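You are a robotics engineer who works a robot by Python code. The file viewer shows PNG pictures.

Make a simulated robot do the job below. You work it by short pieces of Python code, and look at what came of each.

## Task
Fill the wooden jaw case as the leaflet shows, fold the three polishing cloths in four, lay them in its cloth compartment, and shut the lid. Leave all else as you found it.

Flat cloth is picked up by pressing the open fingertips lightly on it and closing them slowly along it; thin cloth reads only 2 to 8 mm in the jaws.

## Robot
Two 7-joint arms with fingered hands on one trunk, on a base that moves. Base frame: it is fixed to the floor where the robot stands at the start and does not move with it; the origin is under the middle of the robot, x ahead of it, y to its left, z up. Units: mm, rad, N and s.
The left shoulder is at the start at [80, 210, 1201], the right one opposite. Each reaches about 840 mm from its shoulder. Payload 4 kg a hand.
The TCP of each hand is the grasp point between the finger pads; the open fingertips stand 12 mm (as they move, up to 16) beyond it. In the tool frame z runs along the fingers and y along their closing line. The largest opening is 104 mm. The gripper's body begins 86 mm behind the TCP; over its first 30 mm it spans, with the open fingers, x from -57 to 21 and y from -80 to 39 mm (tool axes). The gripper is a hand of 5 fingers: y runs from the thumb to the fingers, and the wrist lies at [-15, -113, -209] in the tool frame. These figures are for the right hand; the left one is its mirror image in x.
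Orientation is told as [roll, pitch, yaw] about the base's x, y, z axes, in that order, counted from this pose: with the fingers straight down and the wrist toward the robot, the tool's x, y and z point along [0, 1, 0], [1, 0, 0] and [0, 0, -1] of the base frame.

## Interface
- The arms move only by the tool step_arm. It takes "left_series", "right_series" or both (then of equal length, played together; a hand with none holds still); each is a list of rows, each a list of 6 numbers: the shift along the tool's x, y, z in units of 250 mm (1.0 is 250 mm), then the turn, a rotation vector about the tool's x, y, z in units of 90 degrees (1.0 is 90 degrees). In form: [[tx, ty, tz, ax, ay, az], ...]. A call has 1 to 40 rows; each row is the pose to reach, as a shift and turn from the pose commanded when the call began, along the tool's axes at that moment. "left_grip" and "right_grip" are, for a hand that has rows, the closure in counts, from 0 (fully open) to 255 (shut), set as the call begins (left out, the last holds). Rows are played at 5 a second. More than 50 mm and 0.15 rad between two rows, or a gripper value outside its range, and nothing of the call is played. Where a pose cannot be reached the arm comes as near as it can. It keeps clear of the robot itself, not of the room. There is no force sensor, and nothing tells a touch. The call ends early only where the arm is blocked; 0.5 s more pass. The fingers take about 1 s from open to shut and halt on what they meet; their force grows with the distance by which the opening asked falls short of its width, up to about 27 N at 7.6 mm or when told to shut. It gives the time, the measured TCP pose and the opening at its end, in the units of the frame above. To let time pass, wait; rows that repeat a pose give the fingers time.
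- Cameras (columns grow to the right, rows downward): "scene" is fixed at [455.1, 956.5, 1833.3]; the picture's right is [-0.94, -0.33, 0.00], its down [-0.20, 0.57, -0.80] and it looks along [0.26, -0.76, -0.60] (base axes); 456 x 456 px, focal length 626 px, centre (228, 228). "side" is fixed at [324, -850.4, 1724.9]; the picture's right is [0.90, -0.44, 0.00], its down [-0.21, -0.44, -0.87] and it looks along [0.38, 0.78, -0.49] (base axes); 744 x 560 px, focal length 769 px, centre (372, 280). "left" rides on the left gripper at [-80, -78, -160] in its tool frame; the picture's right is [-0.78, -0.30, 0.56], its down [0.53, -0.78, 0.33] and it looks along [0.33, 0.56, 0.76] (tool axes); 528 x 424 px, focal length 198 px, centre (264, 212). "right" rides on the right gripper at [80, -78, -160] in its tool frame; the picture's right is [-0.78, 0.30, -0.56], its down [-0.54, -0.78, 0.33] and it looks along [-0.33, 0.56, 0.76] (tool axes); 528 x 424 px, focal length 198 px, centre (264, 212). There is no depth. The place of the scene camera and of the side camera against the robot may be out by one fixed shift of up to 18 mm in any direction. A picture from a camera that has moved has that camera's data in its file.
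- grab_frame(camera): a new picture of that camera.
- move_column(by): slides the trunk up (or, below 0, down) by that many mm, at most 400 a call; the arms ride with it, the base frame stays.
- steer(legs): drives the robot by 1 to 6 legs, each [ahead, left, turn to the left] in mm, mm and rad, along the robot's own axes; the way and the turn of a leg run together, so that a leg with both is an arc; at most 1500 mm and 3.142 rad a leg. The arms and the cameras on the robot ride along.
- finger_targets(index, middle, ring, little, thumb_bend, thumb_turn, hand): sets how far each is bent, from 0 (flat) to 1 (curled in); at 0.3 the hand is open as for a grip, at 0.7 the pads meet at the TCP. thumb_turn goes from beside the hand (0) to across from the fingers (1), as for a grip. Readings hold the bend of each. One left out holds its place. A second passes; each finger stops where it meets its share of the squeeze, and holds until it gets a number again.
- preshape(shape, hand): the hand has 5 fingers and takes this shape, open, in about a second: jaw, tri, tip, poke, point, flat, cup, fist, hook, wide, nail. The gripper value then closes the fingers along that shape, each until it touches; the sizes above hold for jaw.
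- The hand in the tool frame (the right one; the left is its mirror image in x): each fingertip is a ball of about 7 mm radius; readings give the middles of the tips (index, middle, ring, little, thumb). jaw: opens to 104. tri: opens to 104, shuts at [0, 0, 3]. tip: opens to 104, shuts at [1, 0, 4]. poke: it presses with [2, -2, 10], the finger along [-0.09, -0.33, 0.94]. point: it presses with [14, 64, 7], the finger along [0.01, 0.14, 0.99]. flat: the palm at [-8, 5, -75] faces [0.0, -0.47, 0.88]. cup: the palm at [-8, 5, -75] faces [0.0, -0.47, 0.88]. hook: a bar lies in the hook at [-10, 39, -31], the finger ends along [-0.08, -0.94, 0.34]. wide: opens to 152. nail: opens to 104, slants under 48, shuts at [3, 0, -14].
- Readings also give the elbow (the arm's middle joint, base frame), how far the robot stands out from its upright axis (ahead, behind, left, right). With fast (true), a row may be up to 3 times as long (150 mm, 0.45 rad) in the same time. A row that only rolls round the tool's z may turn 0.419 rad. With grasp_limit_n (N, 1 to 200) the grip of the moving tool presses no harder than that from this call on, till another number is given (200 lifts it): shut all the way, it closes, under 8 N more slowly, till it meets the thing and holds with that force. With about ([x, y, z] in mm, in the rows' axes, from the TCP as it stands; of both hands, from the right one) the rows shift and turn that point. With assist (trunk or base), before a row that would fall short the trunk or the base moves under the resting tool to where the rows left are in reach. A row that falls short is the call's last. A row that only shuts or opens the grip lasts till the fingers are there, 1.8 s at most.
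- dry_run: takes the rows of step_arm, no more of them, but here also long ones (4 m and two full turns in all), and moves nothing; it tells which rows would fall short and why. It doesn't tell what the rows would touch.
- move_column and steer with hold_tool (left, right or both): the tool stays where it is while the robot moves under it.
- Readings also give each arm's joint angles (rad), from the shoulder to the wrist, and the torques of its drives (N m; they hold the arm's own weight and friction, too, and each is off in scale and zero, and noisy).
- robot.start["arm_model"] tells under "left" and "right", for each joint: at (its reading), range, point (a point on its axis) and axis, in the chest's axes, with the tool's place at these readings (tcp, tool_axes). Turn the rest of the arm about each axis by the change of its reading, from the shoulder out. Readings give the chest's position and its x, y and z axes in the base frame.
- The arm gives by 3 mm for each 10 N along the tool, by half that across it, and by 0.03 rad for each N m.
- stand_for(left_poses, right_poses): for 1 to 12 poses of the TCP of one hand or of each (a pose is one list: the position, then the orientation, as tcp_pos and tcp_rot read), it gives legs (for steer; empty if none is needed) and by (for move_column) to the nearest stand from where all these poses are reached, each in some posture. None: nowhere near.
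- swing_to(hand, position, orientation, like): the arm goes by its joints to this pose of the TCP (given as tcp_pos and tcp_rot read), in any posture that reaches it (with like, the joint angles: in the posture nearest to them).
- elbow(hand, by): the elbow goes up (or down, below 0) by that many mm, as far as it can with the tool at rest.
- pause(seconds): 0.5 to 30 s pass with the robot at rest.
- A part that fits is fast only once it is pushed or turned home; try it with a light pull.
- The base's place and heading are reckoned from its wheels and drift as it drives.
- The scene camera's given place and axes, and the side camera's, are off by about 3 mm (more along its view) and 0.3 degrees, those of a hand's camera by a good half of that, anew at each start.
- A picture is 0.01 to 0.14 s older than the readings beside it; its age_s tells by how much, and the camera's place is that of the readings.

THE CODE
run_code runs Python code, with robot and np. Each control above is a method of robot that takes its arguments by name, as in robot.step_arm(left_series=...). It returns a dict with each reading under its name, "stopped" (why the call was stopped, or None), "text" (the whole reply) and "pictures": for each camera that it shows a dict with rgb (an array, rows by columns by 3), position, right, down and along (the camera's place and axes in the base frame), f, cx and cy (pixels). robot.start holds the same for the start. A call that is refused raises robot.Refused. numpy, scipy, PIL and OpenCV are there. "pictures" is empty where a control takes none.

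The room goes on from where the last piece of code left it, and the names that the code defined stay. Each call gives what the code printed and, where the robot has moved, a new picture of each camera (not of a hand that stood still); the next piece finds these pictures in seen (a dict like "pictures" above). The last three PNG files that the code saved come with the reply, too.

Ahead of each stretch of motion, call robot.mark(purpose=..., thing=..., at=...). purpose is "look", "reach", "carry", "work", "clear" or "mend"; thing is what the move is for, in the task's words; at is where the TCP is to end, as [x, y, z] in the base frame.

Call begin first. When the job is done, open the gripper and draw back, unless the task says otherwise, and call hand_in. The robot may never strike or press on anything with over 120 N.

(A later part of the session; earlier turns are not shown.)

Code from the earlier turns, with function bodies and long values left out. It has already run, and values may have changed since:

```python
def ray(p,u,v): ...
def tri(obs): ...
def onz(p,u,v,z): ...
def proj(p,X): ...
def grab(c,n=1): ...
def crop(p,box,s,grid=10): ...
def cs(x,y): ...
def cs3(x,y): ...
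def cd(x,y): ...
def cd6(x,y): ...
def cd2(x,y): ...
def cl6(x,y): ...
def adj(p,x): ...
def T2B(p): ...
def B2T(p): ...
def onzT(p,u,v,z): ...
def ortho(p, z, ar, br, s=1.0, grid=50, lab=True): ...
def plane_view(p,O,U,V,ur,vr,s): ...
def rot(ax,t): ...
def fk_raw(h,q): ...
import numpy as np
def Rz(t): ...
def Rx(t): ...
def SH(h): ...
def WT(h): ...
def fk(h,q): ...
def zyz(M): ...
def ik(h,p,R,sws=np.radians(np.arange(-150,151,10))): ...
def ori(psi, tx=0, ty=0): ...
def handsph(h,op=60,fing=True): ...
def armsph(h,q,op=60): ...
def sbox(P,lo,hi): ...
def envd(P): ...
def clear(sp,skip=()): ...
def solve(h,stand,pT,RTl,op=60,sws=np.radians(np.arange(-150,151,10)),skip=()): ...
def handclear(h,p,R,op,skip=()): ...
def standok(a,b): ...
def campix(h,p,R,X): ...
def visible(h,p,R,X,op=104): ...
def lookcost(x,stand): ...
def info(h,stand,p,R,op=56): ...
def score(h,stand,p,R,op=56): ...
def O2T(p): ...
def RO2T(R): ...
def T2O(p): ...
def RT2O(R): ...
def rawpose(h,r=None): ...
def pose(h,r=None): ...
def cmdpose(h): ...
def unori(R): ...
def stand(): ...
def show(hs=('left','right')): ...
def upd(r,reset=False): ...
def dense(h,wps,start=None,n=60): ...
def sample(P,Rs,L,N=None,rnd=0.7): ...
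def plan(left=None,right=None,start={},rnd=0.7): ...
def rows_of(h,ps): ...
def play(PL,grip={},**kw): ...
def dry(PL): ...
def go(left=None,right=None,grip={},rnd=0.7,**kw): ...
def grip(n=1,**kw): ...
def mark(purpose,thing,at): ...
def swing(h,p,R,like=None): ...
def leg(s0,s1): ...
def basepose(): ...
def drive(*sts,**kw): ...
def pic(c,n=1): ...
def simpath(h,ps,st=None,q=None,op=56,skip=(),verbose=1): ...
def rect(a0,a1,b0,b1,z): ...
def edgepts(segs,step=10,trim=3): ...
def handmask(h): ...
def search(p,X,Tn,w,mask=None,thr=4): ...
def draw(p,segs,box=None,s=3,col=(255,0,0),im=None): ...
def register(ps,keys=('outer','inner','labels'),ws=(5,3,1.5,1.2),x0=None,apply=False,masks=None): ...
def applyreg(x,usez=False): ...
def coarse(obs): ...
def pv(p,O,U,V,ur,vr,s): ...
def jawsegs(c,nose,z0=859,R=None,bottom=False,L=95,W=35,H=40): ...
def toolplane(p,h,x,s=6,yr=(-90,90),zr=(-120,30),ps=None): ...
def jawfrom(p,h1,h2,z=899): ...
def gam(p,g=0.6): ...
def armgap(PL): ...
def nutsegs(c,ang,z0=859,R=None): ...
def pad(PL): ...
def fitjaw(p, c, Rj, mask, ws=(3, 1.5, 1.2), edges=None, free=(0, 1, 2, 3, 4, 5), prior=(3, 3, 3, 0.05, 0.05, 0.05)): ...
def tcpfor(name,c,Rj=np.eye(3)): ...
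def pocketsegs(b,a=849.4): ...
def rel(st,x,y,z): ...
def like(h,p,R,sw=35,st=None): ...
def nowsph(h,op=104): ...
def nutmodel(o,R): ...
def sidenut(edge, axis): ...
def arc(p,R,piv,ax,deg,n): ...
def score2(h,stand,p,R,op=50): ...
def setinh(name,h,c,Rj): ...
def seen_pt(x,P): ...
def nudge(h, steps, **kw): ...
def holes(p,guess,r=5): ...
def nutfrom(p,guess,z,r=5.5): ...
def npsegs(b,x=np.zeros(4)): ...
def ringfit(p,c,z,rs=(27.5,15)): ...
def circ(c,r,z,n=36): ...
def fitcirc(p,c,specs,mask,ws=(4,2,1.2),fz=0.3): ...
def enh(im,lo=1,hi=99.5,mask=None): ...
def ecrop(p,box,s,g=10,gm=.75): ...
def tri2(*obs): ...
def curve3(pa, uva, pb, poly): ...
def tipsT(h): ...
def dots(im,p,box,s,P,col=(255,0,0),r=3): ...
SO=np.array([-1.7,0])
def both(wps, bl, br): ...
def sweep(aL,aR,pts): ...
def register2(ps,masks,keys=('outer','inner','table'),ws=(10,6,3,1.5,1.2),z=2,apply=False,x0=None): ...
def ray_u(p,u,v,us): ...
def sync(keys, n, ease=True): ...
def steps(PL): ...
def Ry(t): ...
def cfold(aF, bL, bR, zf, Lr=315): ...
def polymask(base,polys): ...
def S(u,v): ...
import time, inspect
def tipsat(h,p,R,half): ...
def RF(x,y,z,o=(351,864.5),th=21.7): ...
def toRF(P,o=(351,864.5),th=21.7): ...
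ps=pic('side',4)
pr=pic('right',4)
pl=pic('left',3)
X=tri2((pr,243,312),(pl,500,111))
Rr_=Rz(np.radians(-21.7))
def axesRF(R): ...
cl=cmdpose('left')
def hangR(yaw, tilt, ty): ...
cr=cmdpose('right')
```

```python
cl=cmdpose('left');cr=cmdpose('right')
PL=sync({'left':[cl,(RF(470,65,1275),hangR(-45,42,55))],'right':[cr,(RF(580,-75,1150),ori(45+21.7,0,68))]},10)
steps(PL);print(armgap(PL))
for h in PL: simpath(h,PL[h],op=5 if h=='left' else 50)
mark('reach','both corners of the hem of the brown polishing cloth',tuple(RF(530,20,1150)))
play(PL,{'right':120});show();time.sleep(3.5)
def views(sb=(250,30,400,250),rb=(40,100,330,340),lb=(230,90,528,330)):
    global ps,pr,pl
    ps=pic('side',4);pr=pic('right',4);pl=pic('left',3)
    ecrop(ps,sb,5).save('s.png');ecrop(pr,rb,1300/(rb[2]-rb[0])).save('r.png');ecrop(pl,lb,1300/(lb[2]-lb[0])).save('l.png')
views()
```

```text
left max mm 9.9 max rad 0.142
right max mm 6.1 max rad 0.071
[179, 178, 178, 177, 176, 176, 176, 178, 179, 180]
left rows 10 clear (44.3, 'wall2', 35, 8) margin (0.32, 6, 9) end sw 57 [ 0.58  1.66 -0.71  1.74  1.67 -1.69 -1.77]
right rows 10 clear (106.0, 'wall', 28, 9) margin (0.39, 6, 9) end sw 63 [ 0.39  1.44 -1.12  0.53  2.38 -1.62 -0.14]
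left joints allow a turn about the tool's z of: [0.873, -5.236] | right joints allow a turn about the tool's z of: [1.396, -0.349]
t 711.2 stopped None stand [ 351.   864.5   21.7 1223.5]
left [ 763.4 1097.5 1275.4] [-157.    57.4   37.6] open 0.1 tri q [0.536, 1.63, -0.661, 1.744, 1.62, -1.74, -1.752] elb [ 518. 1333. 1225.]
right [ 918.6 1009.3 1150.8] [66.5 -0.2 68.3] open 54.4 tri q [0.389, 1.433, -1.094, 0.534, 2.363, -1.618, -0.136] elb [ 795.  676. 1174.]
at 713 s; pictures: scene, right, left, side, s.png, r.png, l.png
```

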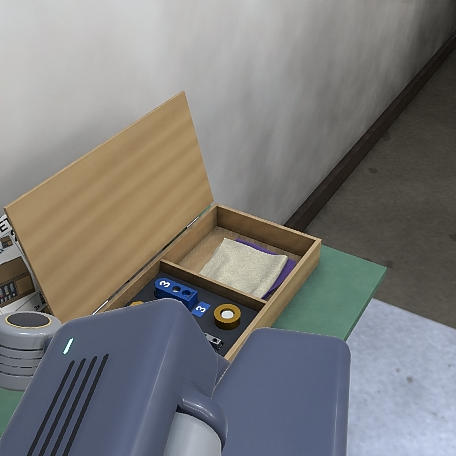

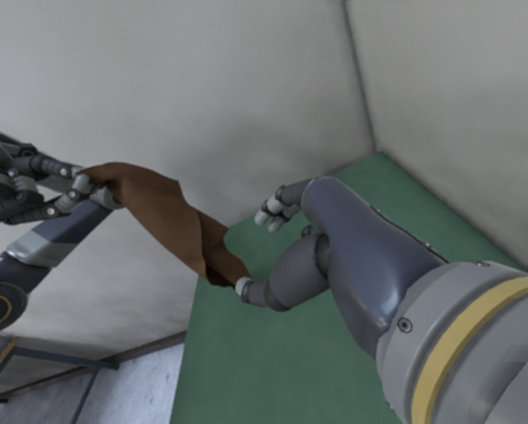

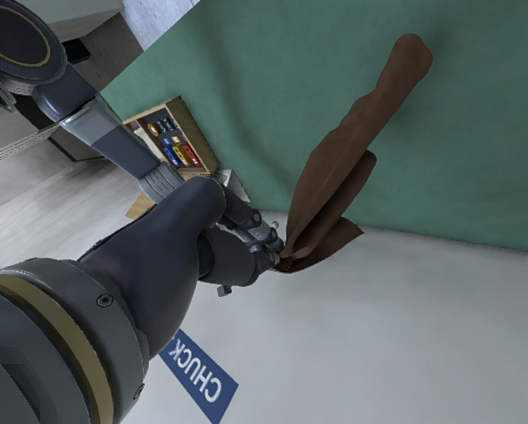

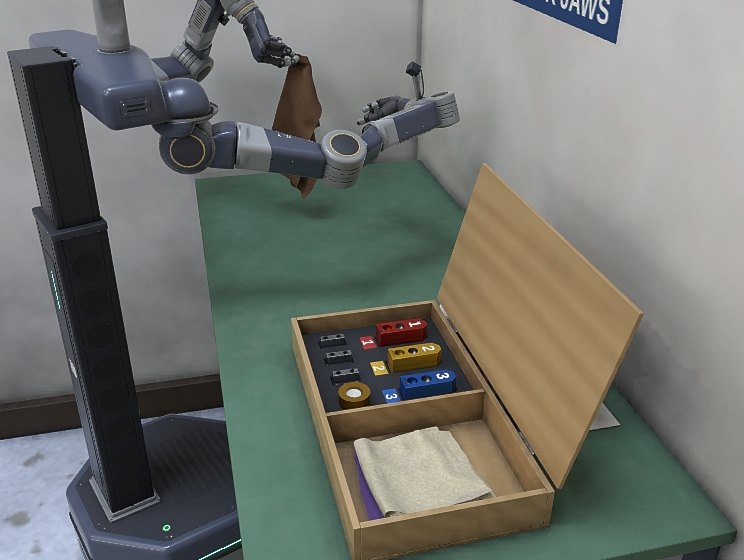

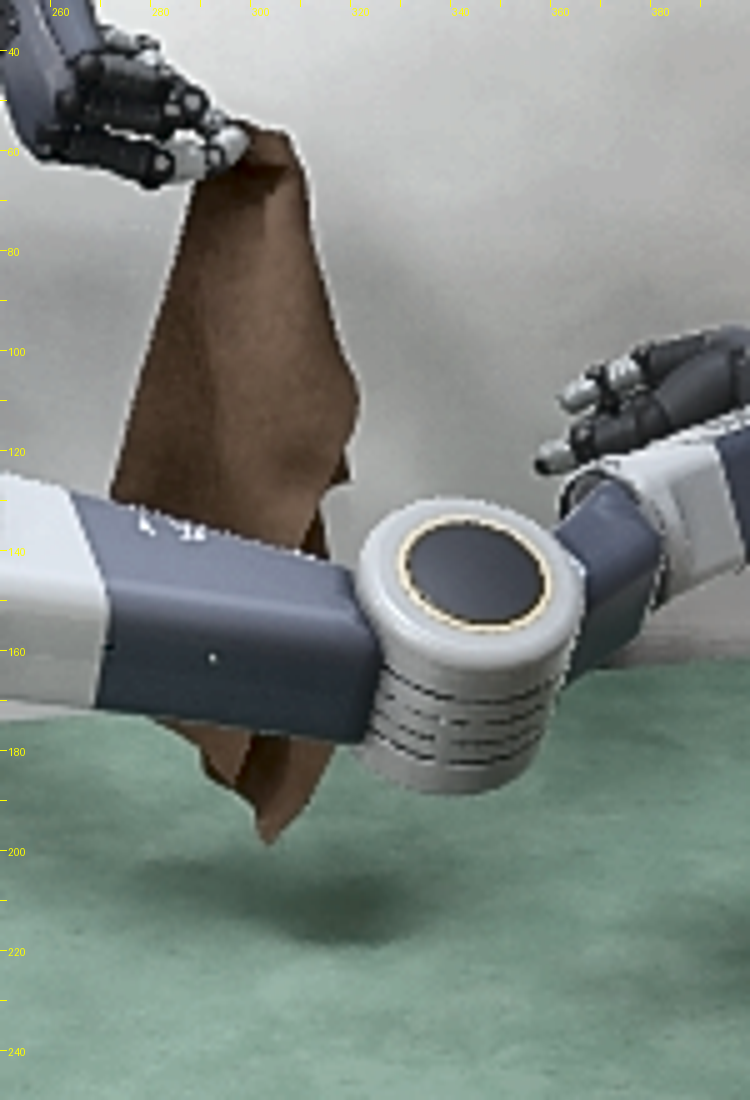

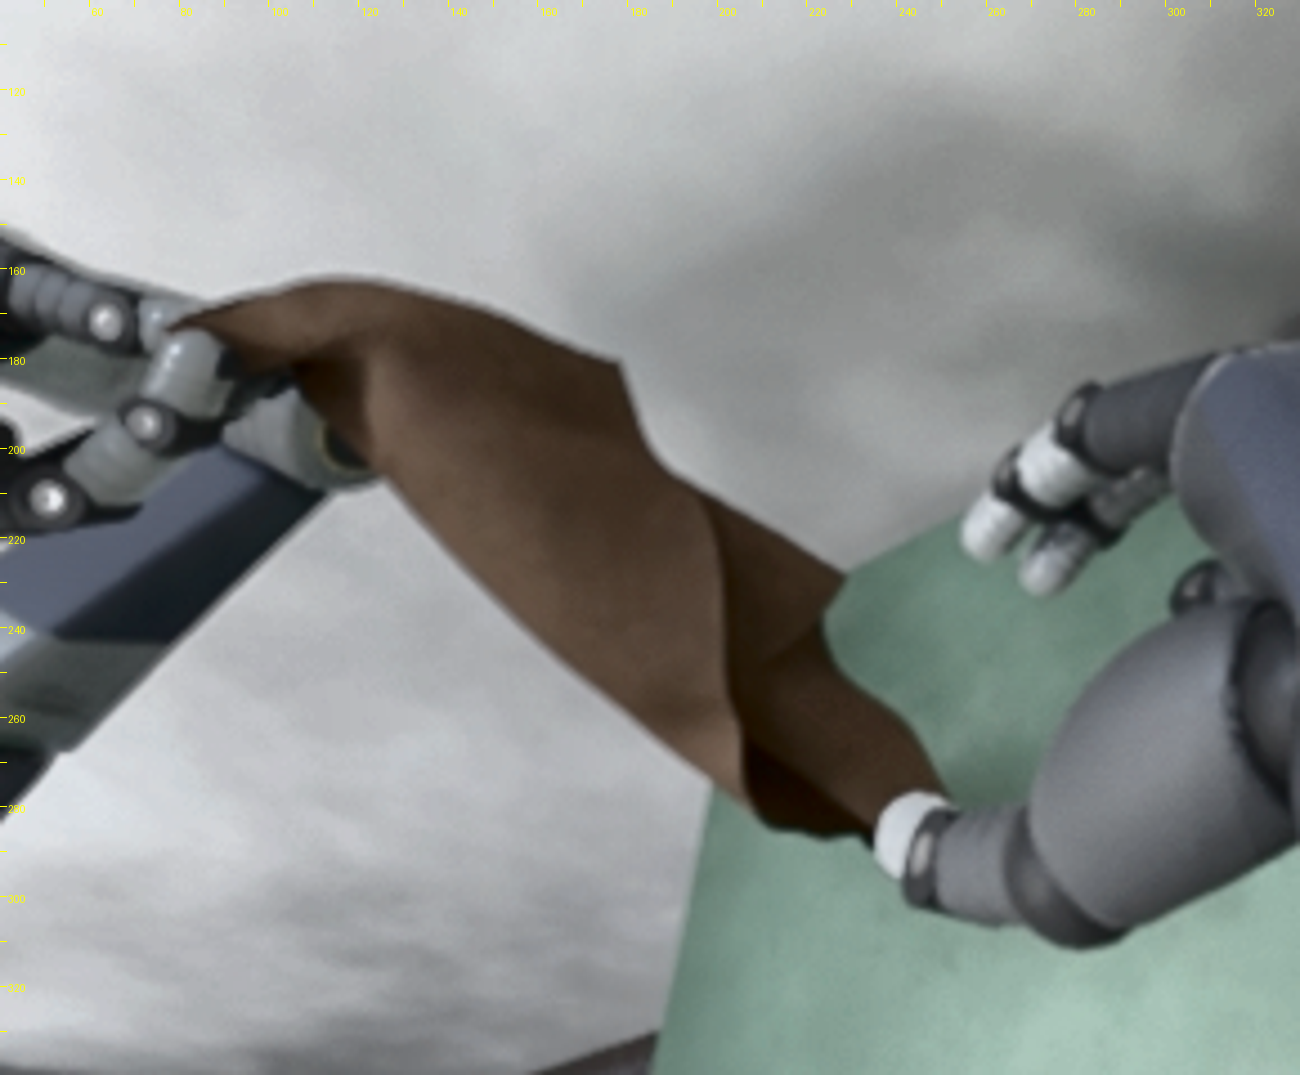

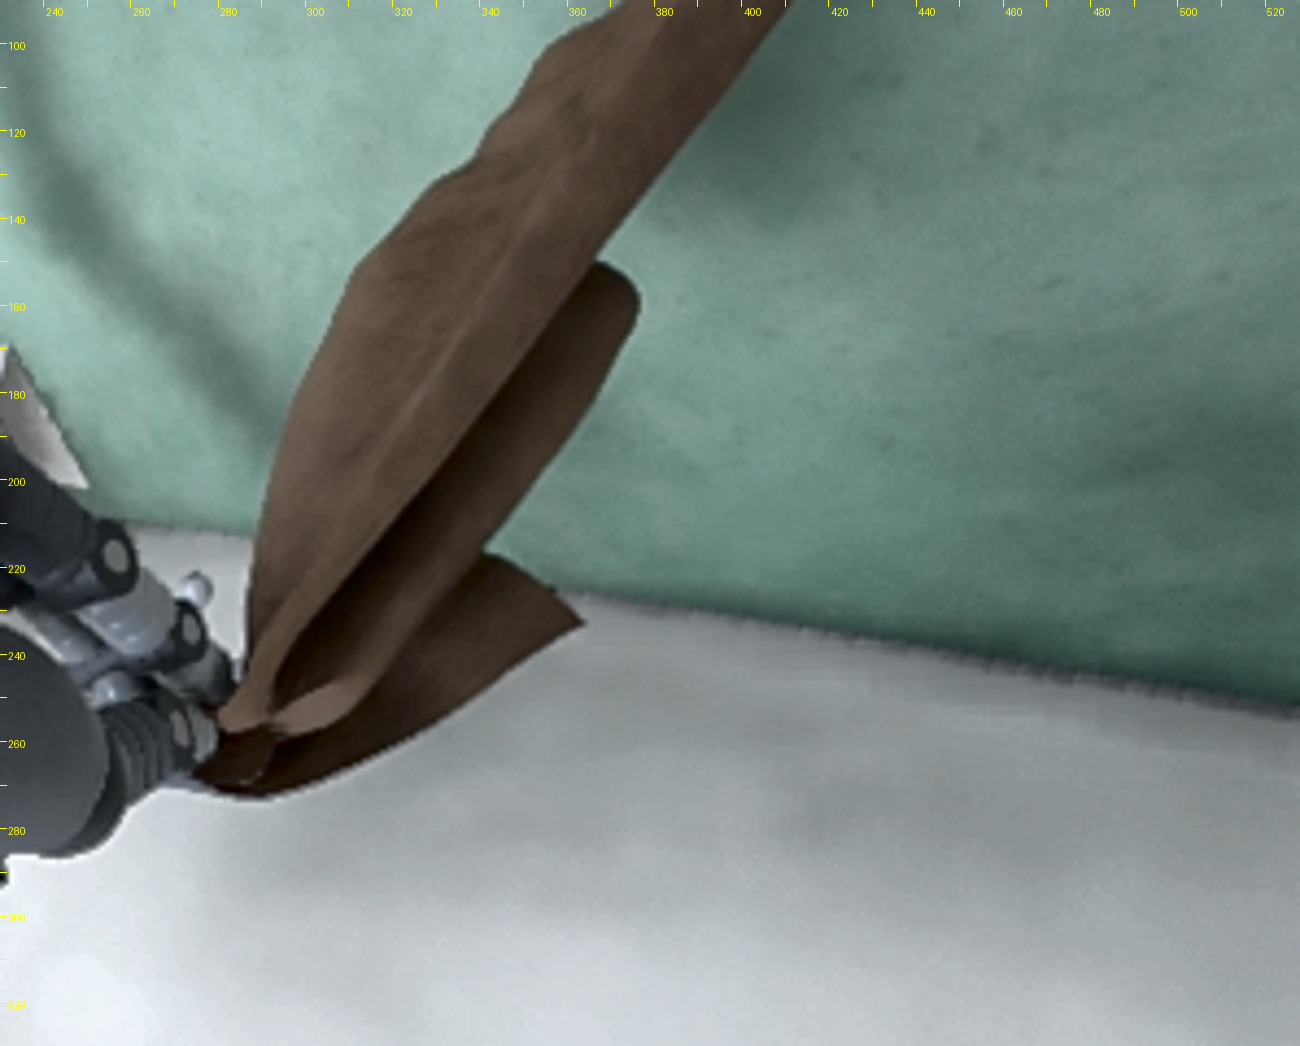

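```python
for nm,obs in [('L+R1',[(pl,364,233),(pr,178,181)]),('L+R2',[(pl,364,233),(pr,229,228)]),('R2+S',[(pr,229,228),S(320,126)]),('R1+S',[(pr,178,181),S(320,126)]),('R bulge',[(pr,192,208),S(321.5,110)]),('top',[(pr,117,163),S(308,57)]),('bottom',[(pl,364,233),S(320,126)])]:
    print(nm);X=tri2(*obs);print('   RF',toRF(X),'dist',np.linalg.norm(X-pose('left')[0]).round(0),'in L',proj(pl,T2B(X)[None]).round(0),'in S',proj(ps,T2B(X)[None]).round(0),'in R',proj(pr,T2B(X)[None]).round(0))
print(toRF(B2T(np.array(pl['position']))),toRF(B2T(np.array(pr['position']))),toRF(B2T(np.array(ps['position']))))
pr=pic('right',8)
ecrop(pr,(90,150,260,300),8,10,.5).save('r.png')
```

```text
L+R1
[ 805.6 1162.4 1200.4] miss [1.6, 1.6]
   RF [ 533.  109. 1200.] dist 108.0 in L [[363. 232.]] in S [[308.  82.]] in R [[178. 180.]]
L+R2
[ 862.7 1125.2 1131.3] miss [31.1, 31.1]
   RF [ 572.   53. 1131.] dist 177.0 in L [[350. 217.]] in S [[333. 112.]] in R [[233. 208.]]
R2+S
[ 824.4 1133.8 1093.5] miss [1.0, 1.0]
   RF [ 539.   75. 1094.] dist 195.0 in L [[362. 182.]] in S [[319. 126.]] in R [[229. 228.]]
R1+S
[ 819.8 1122.3 1155.1] miss [54.0, 54.0]
   RF [ 531.   66. 1155.] dist 135.0 in L [[341. 207.]] in S [[317. 104.]] in R [[201. 211.]]
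R bulge
[ 821.6 1111.4 1157.3] miss [13.9, 13.9]
   RF [ 529.   55. 1157.] dist 132.0 in L [[332. 208.]] in S [[318. 105.]] in R [[199. 215.]]
top
[ 796.5 1116.6 1272.5] miss [2.3, 2.3]
   RF [ 507.   70. 1273.] dist 38.0 in L [[296. 269.]] in S [[306.  58.]] in R [[116. 161.]]
bottom
[ 848.3 1143.9 1121.9] miss [37.7, 37.7]
   RF [ 565.   76. 1122.] dist 181.0 in L [[365. 207.]] in S [[327. 114.]] in R [[230. 208.]]
[ 373.  217. 1348.] [ 610. -214. 1284.] [ -472. -1562.  1718.]
at 713 s; pictures: r.png
```

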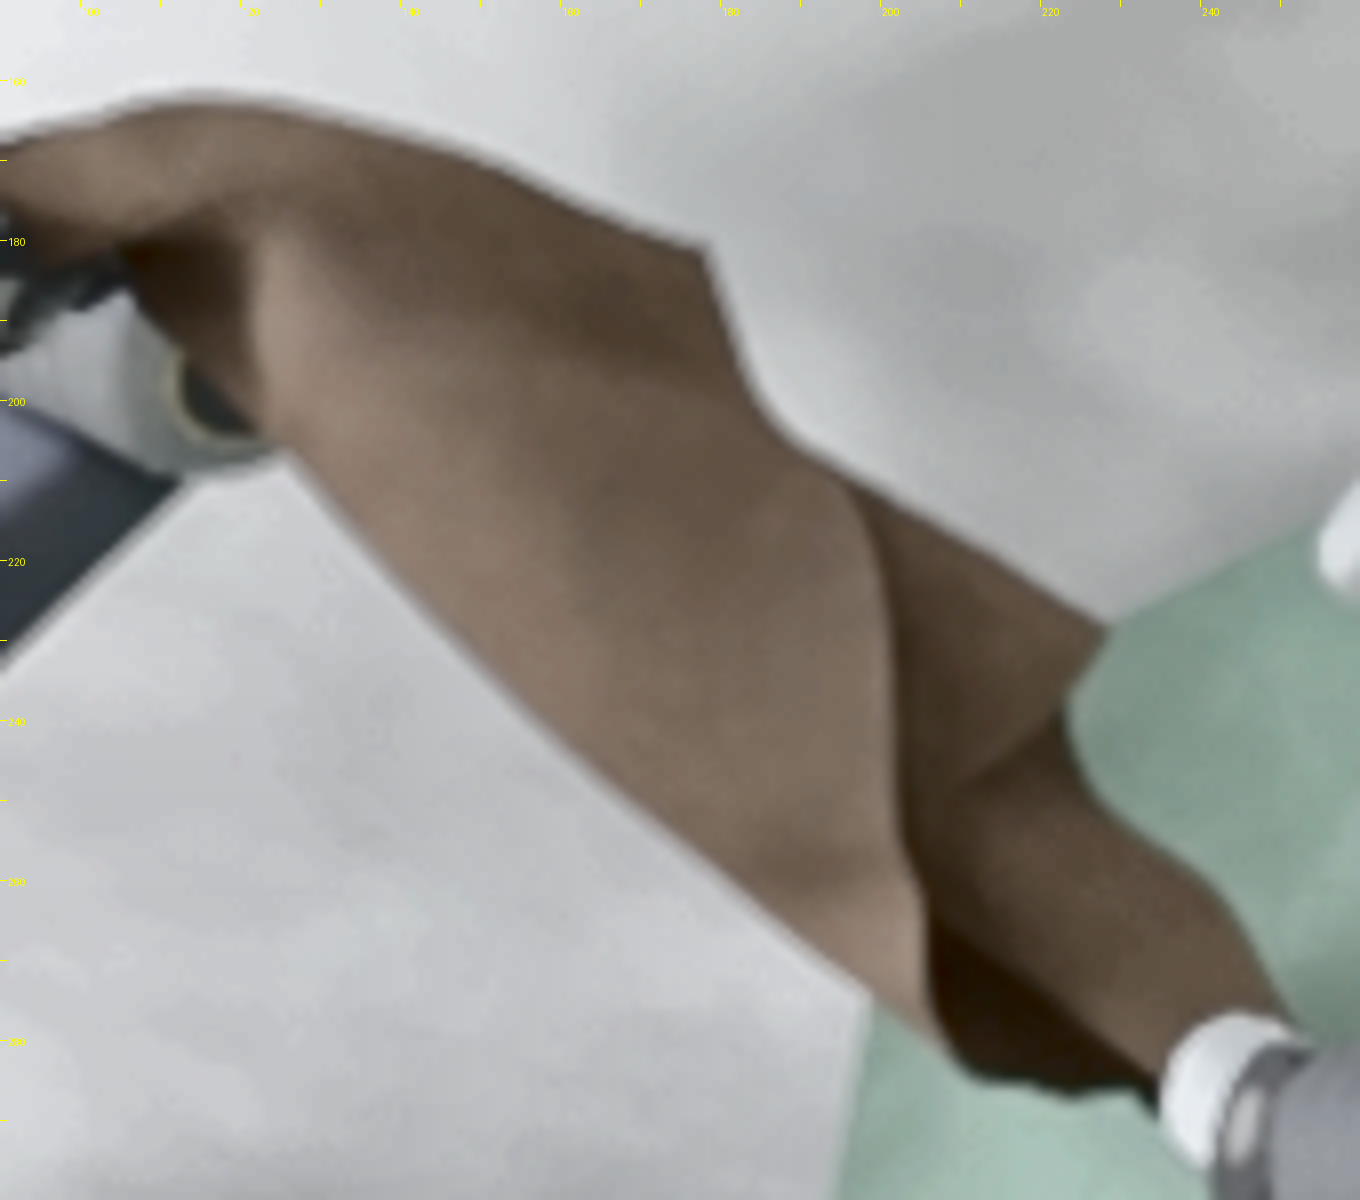

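```python
pl=pic('left',6);pr=pic('right',6);ps=pic('side',4)
ecrop(pl,(270,20,450,280),5,10,.6).save('l.png')
def rayT(p,u,v):
    d=np.array(p['along'])+(u-p['cx'])/p['f']*np.array(p['right'])+(v-p['cy'])/p['f']*np.array(p['down']);d/=np.linalg.norm(d)
    return np.array(p['position'],float),d
def epi(p1,u,v,p2,curve,t=(100,650)):
    o,d=rayT(p1,u,v);ts=np.arange(t[0],t[1],1.);X=o+ts[:,None]*d;uv=proj(p2,X)
    c=np.array(curve,float);cc=np.concatenate([np.linspace(c[i],c[i+1],30) for i in range(len(c)-1)])
    D_=np.linalg.norm(uv[:,None]-cc[None],axis=2).min(1);i=D_.argmin();return B2T(X[i]),D_[i],uv[i]
Lc=[(288,215),(295,187),(302,170),(311,151),(330,132),(338,127),(343,118),(350,110),(356,100),(372,90),(380,74),(389,60),(393,45),(400,37)]
H=pose('left')[0]+pose('left')[1]@np.array([0,0,8.]);print('hold',toRF(H))
for u,v in [(190,206),(197,213),(200.5,225),(201.5,240),(202.5,255),(205.5,263),(206,275),(211,284),(222,287),(232,287)]:
    X,e,uv=epi(pr,u,v,pl,Lc);print((u,v),toRF(X),'err',e.round(1),'L',uv.round(0),'S',proj(ps,T2B(X)[None]).round(0),'dist',np.linalg.norm(X-H).round(0))
```

```text
hold [ 476.   62. 1272.]
(190, 206) [ 543.   10. 1195.] err 25.5 L [302. 236.] S [[333.  93.]] dist 115.0
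(197, 213) [ 545.    1. 1186.] err 22.1 L [301. 233.] S [[335.  97.]] dist 125.0
(200.5, 225) [ 540.   -8. 1176.] err 14.8 L [298. 226.] S [[336. 102.]] dist 134.0
(201.5, 240) [ 531.  -20. 1167.] err 5.7 L [292. 219.] S [[336. 108.]] dist 144.0
(202.5, 255) [ 520.  -26. 1154.] err 0.0 L [289. 209.] S [[333. 115.]] dist 154.0
(205.5, 263) [ 512.  -23. 1140.] err 0.1 L [292. 201.] S [[330. 120.]] dist 161.0
(206, 275) [ 490.   -7. 1111.] err 0.1 L [299. 178.] S [[319. 132.]] dist 176.0
(211, 284) [ 472.   11. 1076.] err 0.0 L [309. 154.] S [[310. 145.]] dist 203.0
(222, 287) [ 469.   24. 1042.] err 0.2 L [323. 139.] S [[306. 157.]] dist 234.0
(232, 287) [464.  50. 998.] err 0.1 L [344. 117.] S [[300. 170.]] dist 275.0
at 713 s; pictures: l.png
```

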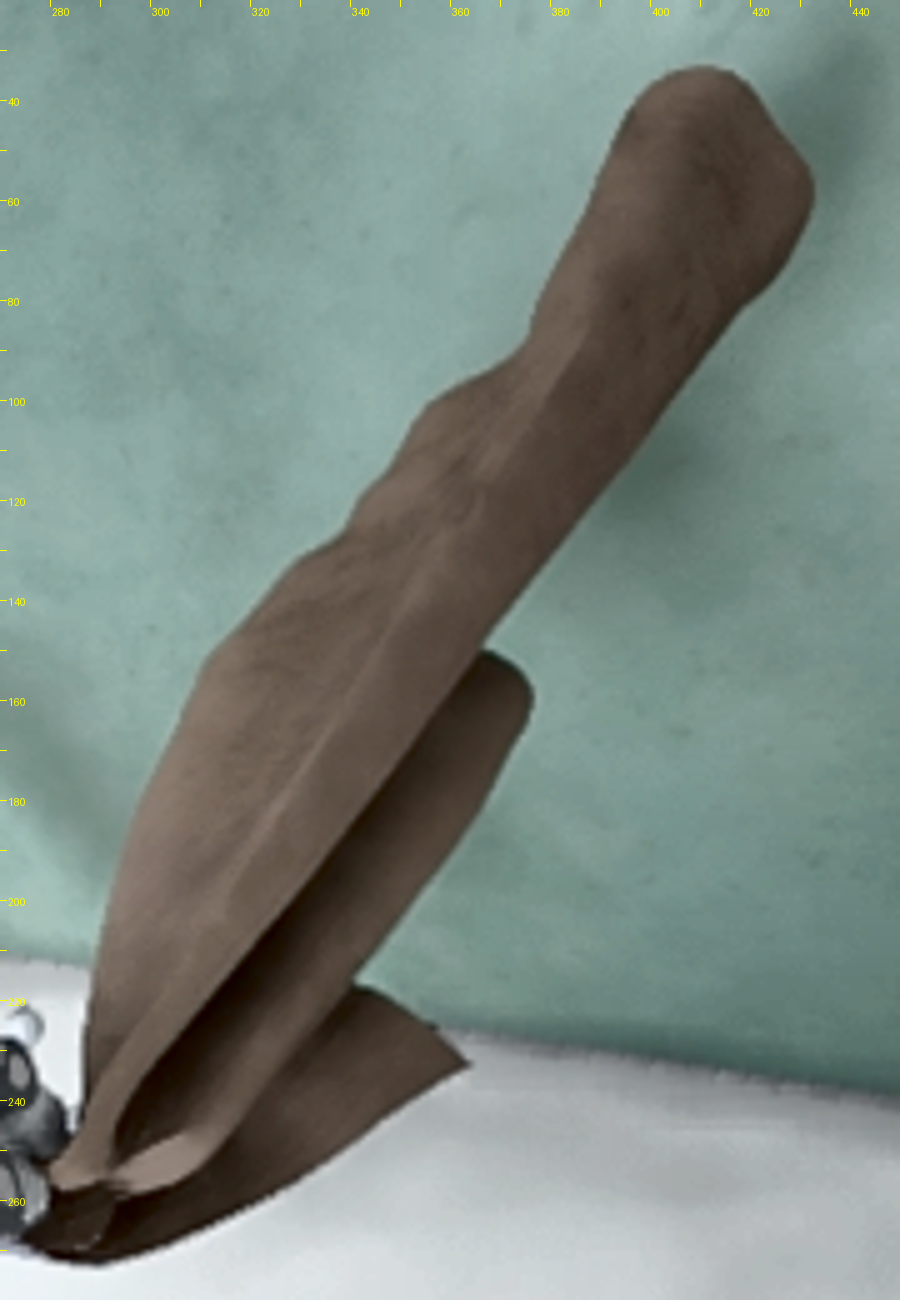

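```python
cl=cmdpose('left');cr=cmdpose('right')
for pos,o in [((450,70,1300),(-62,42,55)),((450,50,1290),(-62,42,55)),((450,40,1290),(-68,42,58)),((430,40,1290),(-62,36,58)),((450,20,1290),(-70,40,60))]:
    R=hangR(*o);print(pos,o)
    P=sync({'left':[cl,(RF(*pos),R)]},8)
    simpath('left',P['left'],op=3)
for pos,o in [((508,-25,1140),(58,0,78)),((440,15,1122),(58,0,78)),((508,-55,1130),(58,0,78)),((440,-15,1112),(58,0,78)),((440,-15,1112),(62,-15,80)),((440,-15,1112),(62,15,80))]:
    R=ori(o[0]+21.7,o[1],o[2]);print(pos,o,axesRF(R))
    P=sync({'right':[cr,(RF(*pos),R)]},8)
    simpath('right',P['right'],op=40)
```

```text
(450, 70, 1300) (-62, 42, 55)
left rows 8 clear (39.7, 'wall2', 35, 7) margin (0.25, 6, 7) end sw 51 [ 0.61  1.67 -0.63  1.63  1.89 -1.76 -2.06]
(450, 50, 1290) (-62, 42, 55)
left rows 8 clear (49.5, 'wall2', 35, 6) margin (0.25, 6, 0) end sw 51 [ 0.55  1.65 -0.64  1.65  1.83 -1.75 -2.02]
(450, 40, 1290) (-68, 42, 58)
left rows 8 clear (51.4, 'wall2', 35, 1) margin (0.24, 6, 2) end sw 48 [ 0.53  1.61 -0.63  1.61  1.87 -1.75 -2.17]
(430, 40, 1290) (-62, 36, 58)
left rows 8 clear (49.7, 'wall2', 35, 7) margin (0.24, 6, 2) end sw 48 [ 0.55  1.6  -0.62  1.68  1.9  -1.72 -1.97]
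(450, 20, 1290) (-70, 40, 60)
left rows 8 clear (52.4, 'wall2', 35, 1) margin (0.23, 6, 3) end sw 45 [ 0.45  1.57 -0.61  1.57  1.86 -1.75 -2.2 ]
(508, -25, 1140) (58, 0, 78) [[-0.18, 0.11, 0.98], [0.53, 0.85, 0.0], [-0.83, 0.52, -0.21]]
right rows 8 clear (108.9, 'wall', 28, 0) margin (0.35, 6, 6) end sw 63 [ 0.37  1.32 -1.16  0.72  2.5  -1.65 -0.07]
(440, 15, 1122) (58, 0, 78) [[-0.18, 0.11, 0.98], [0.53, 0.85, 0.0], [-0.83, 0.52, -0.21]]
right rows 8 clear (115.1, 'wall', 28, 0) margin (0.4, 6, 0) end sw 60 [ 0.5   1.16 -1.2   1.15  2.42 -1.42  0.04]
(508, -55, 1130) (58, 0, 78) [[-0.18, 0.11, 0.98], [0.53, 0.85, 0.0], [-0.83, 0.52, -0.21]]
right rows 8 clear (108.1, 'wall', 28, 0) margin (0.29, 6, 7) end sw 63 [ 0.42  1.3  -1.16  0.7   2.5  -1.72 -0.11]
(440, -15, 1112) (58, 0, 78) [[-0.18, 0.11, 0.98], [0.53, 0.85, 0.0], [-0.83, 0.52, -0.21]]
right rows 8 clear (114.2, 'wall', 28, 0) margin (0.4, 6, 0) end sw 60 [ 0.56  1.15 -1.21  1.14  2.43 -1.48  0.01]
(440, -15, 1112) (62, -15, 80) [[-0.15, 0.08, 0.98], [0.68, 0.73, 0.04], [-0.72, 0.68, -0.17]]
right rows 8 clear (116.8, 'wall', 28, 0) margin (0.42, 6, 0) end sw 60 [ 0.72  1.08 -1.28  1.33  2.44 -1.26  0.04]
(440, -15, 1112) (62, 15, 80) [[-0.15, 0.08, 0.98], [0.23, 0.97, -0.04], [-0.96, 0.22, -0.17]]
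right rows 8 clear (109.5, 'wall', 28, 0) margin (0.14, 6, 7) end sw 63 [ 0.27  1.26 -1.18  0.73  2.48 -1.87 -0.1 ]
at 713 s; pictures: none, as the robot has not moved
```

```python
RR=ori(58+21.7,0,78)
PL=sync({'left':[cl,(RF(450,40,1290),hangR(-68,42,58))],'right':[cr,(RF(512,-62,1133),RR)]},7)
steps(PL);print(armgap(PL))
mark('mend','brown polishing cloth, take it over at the middle of its long hem',tuple(RF(435,-12,1116)))
play(PL,{'right':165});show();time.sleep(3.5)
views(sb=(230,30,380,250),rb=(60,100,330,340),lb=(250,10,480,290))
```

```text
left max mm 6.3 max rad 0.078
right max mm 12.7 max rad 0.051
[177, 173, 168, 162, 158, 155, 153]
left joints allow a turn about the tool's z of: [1.222, -3.665] | right joints allow a turn about the tool's z of: [1.396, -0.524]
t 715.0 stopped None stand [ 351.4  864.6   21.7 1221.5]
left [ 753.3 1066.8 1290.4] [176.9  59.5  39.2] open 0.1 tri q [0.515, 1.609, -0.62, 1.604, 1.864, -1.759, -2.164] elb [ 524. 1330. 1216.]
right [ 850.3  996.7 1131.2] [80.6 -0.8 78.1] open 35.1 tri q [0.398, 1.306, -1.101, 0.656, 2.454, -1.754, -0.101] elb [ 788.  673. 1134.]
at 716 s; pictures: scene, right, left, side, s.png, r.png, l.png
```

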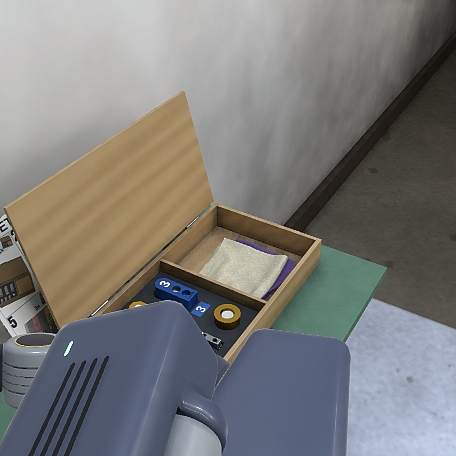

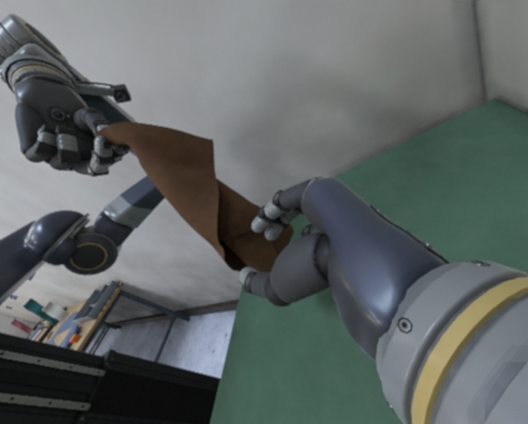

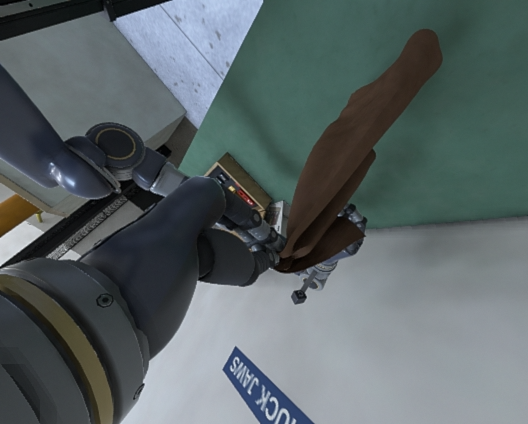

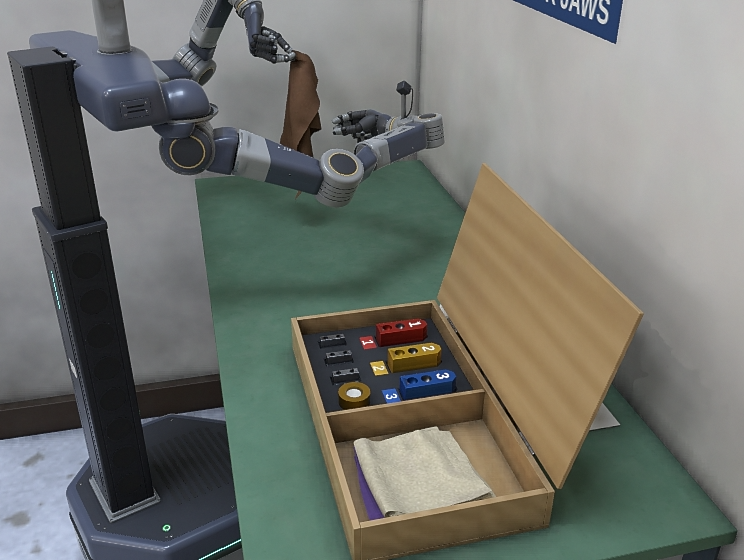

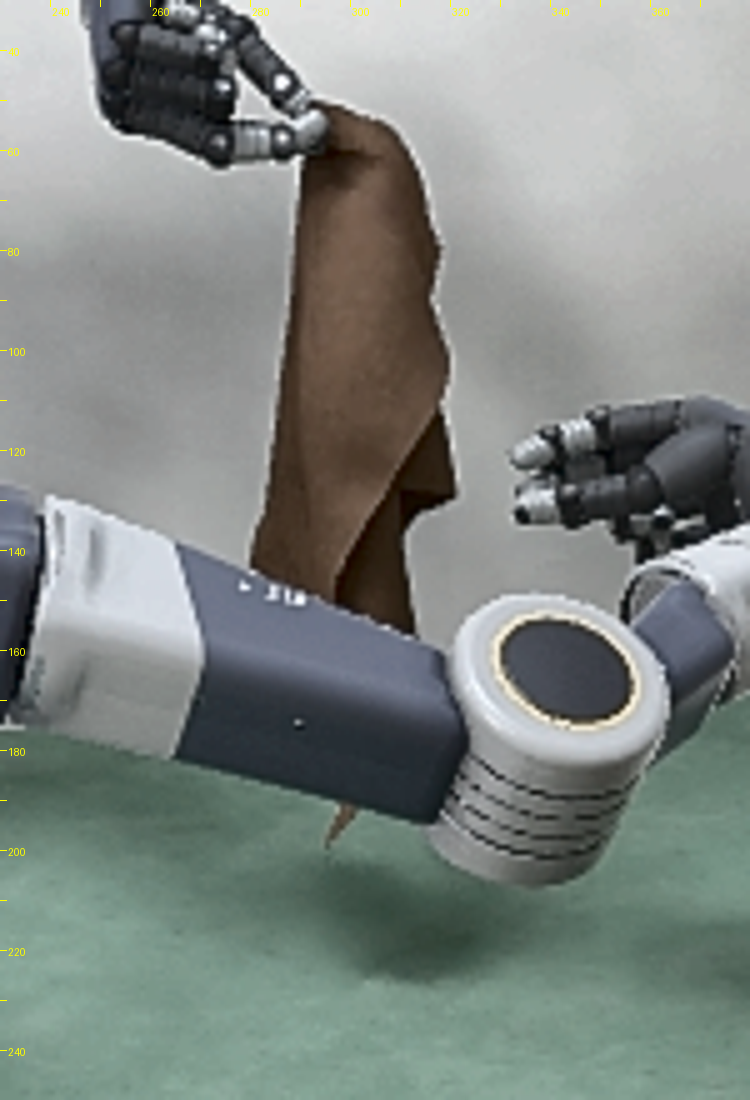

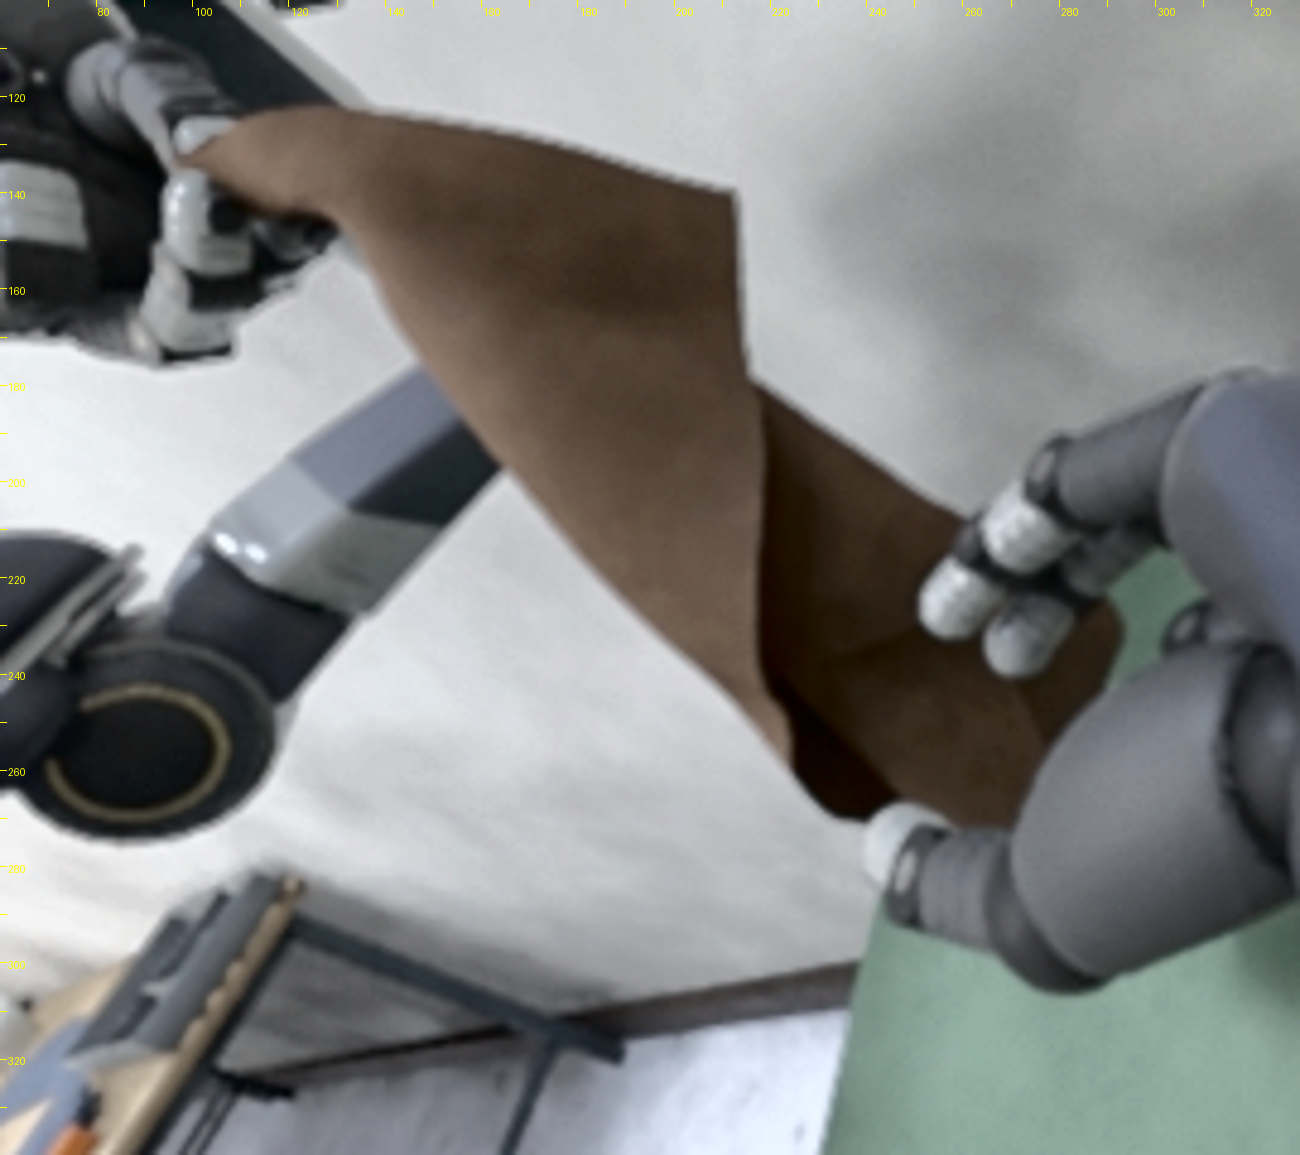

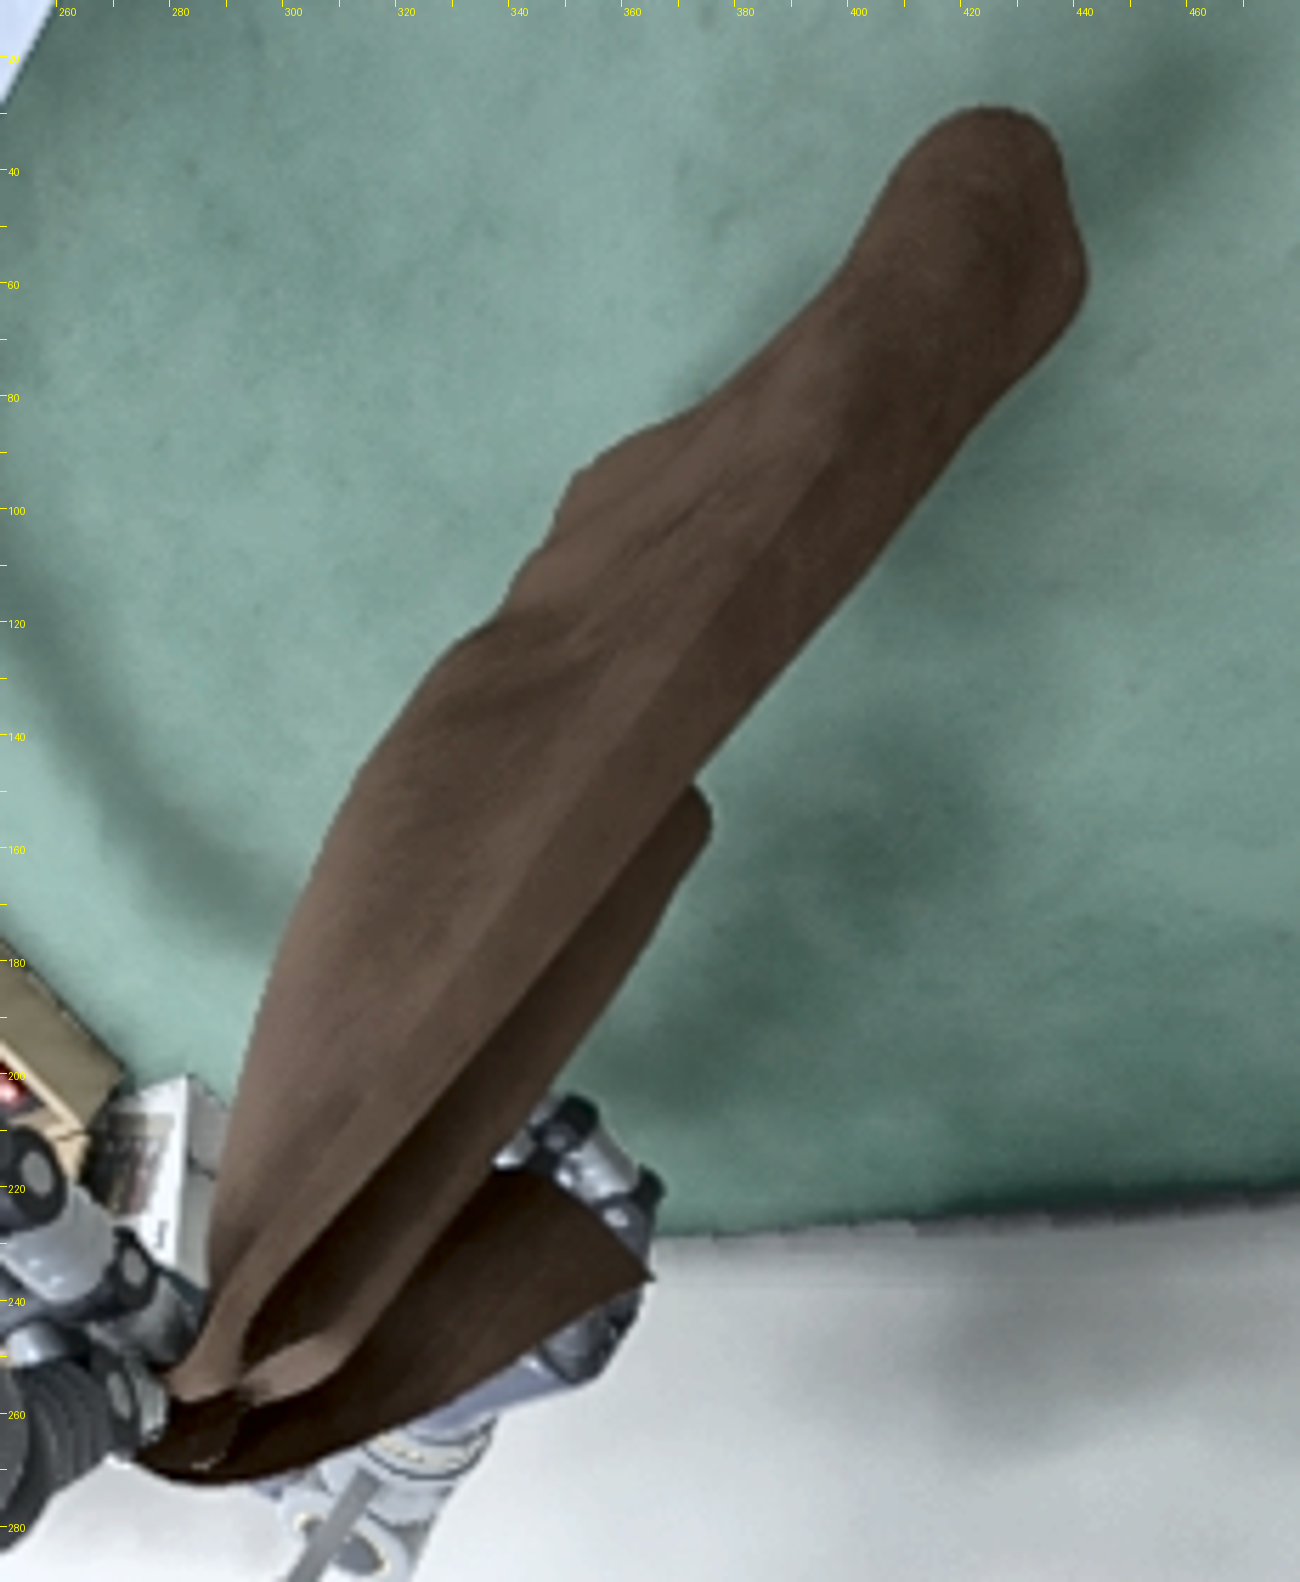

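```python
Dc=tri2((pl,365.7,236),(pr,212.5,139.7));print(toRF(Dc),proj(ps,T2B(Dc)[None]).round(1))
H=pose('left')[0]+pose('left')[1]@np.array([0,0,6.]);print('hold',toRF(H),proj(ps,T2B(H)[None]).round(1))
ecrop(ps,(275,70,330,160),12,5,.6).save('s.png')
Sc=np.array([(318,79),(316.5,89),(319,97),(320,103),(317.5,111),(312,120),(305,131),(299,142),(297,148)])+SO
P=[Dc]
for u,v in [(213,160),(215,176),(219,188),(219,200),(218,210),(217.5,220),(217.3,230),(217.7,238),(221,246),(225,253),(224.5,260)]:
    X,e,uv=epi(pr,u,v,ps,Sc,(120,420));P.append(X);s=np.linalg.norm(np.diff(np.array(P),axis=0),axis=1).sum()
    print((u,v),toRF(X),'err',e.round(1),'S',uv.round(0),'L',proj(pl,T2B(X)[None]).round(0),'dist',np.linalg.norm(X-H).round(0),'s',s.round(0))
```

```text
[ 823.7 1108.1 1219.1] miss [1.2, 1.2]
[ 529.   52. 1219.] [[318.6  80.2]]
hold [ 452.   35. 1288.] [[293.7  57.3]]
(213, 160) [ 512.   43. 1203.] err 0.2 S [315.  89.] L [[352. 218.]] dist 104.0 s 25.0
(215, 176) [ 506.   24. 1192.] err 0.1 S [317.  95.] L [[340. 214.]] dist 111.0 s 48.0
(219, 188) [ 502.   13. 1181.] err 0.1 S [318. 101.] L [[335. 209.]] dist 120.0 s 64.0
(219, 200) [ 494.    4. 1173.] err 0.1 S [318. 106.] L [[329. 204.]] dist 126.0 s 78.0
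(218, 210) [ 487.   -3. 1167.] err 0.2 S [317. 109.] L [[324. 201.]] dist 132.0 s 90.0
(217.5, 220) [ 478.   -7. 1160.] err 0.0 S [314. 113.] L [[319. 195.]] dist 138.0 s 102.0
(217.3, 230) [ 469.  -10. 1151.] err 0.2 S [312. 118.] L [[316. 188.]] dist 145.0 s 115.0
(217.7, 238) [ 461.  -11. 1143.] err 0.1 S [309. 122.] L [[313. 182.]] dist 153.0 s 127.0
(221, 246) [ 451.   -8. 1129.] err 0.1 S [305. 128.] L [[313. 171.]] dist 165.0 s 144.0
(225, 253) [ 443.   -4. 1114.] err 0.0 S [302. 134.] L [[313. 161.]] dist 178.0 s 161.0
(224.5, 260) [ 435.   -7. 1108.] err 0.1 S [300. 137.] L [[310. 157.]] dist 186.0 s 172.0
at 716 s; pictures: s.png
```

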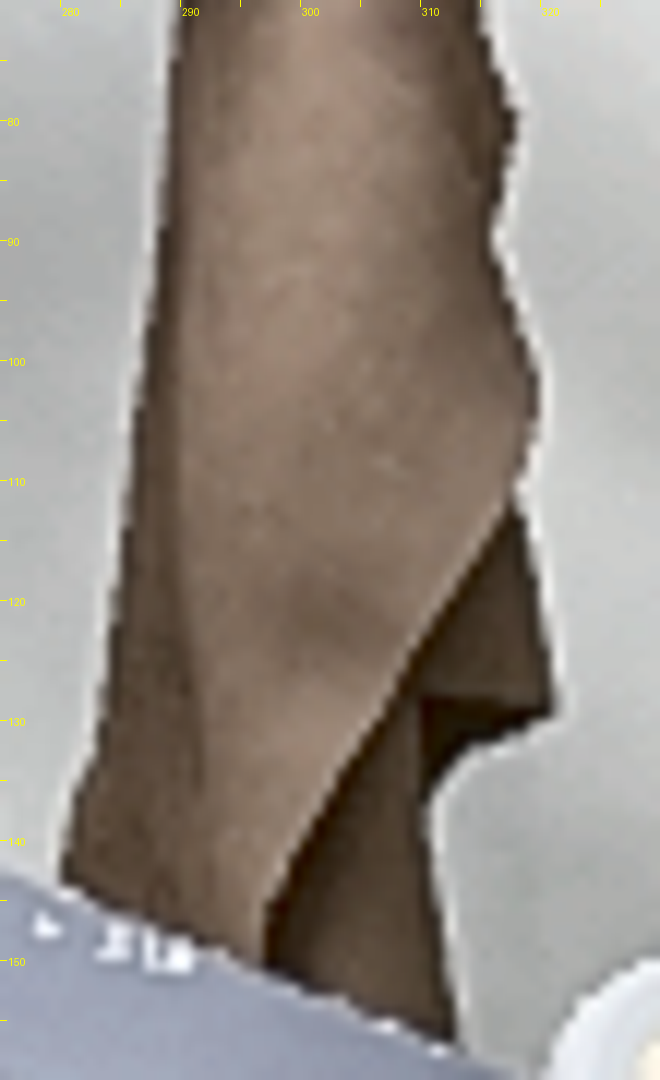

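```python
RR=ori(60+21.7,0,80)
PL=plan(right=[(RF(478,-28,1110),RR,.45),(RF(452,-10,1114),RR,.3)]);steps(PL)
PL['left']=[cmdpose('left')]*len(PL['right']);print(min(armgap(PL)));PL.pop('left')
play(PL);show(('right',));time.sleep(2.5)
views(sb=(260,70,360,190),rb=(170,140,330,320),lb=(250,90,420,290))
print([toRF(t).tolist() for t in tipsT('right')])
```

```text
right max mm 18.7 max rad 0.017
132
right joints allow a turn about the tool's z of: [1.745, -0.873]
t 718.4 stopped None stand [ 351.6  864.5   21.7 1223.5]
right [ 774.1 1021.8 1114.6] [82.2 -0.6 79.6] open 35.1 tri q [0.476, 1.154, -1.145, 1.03, 2.417, -1.552, 0.005] elb [ 767.  652. 1092.]
[[459.0, 13.0, 1123.0], [463.0, 14.0, 1105.0], [498.0, -45.0, 1100.0], [506.0, -51.0, 1090.0], [436.0, -32.0, 1114.0]]
at 719 s; pictures: scene, right, side, s.png, r.png, l.png
```

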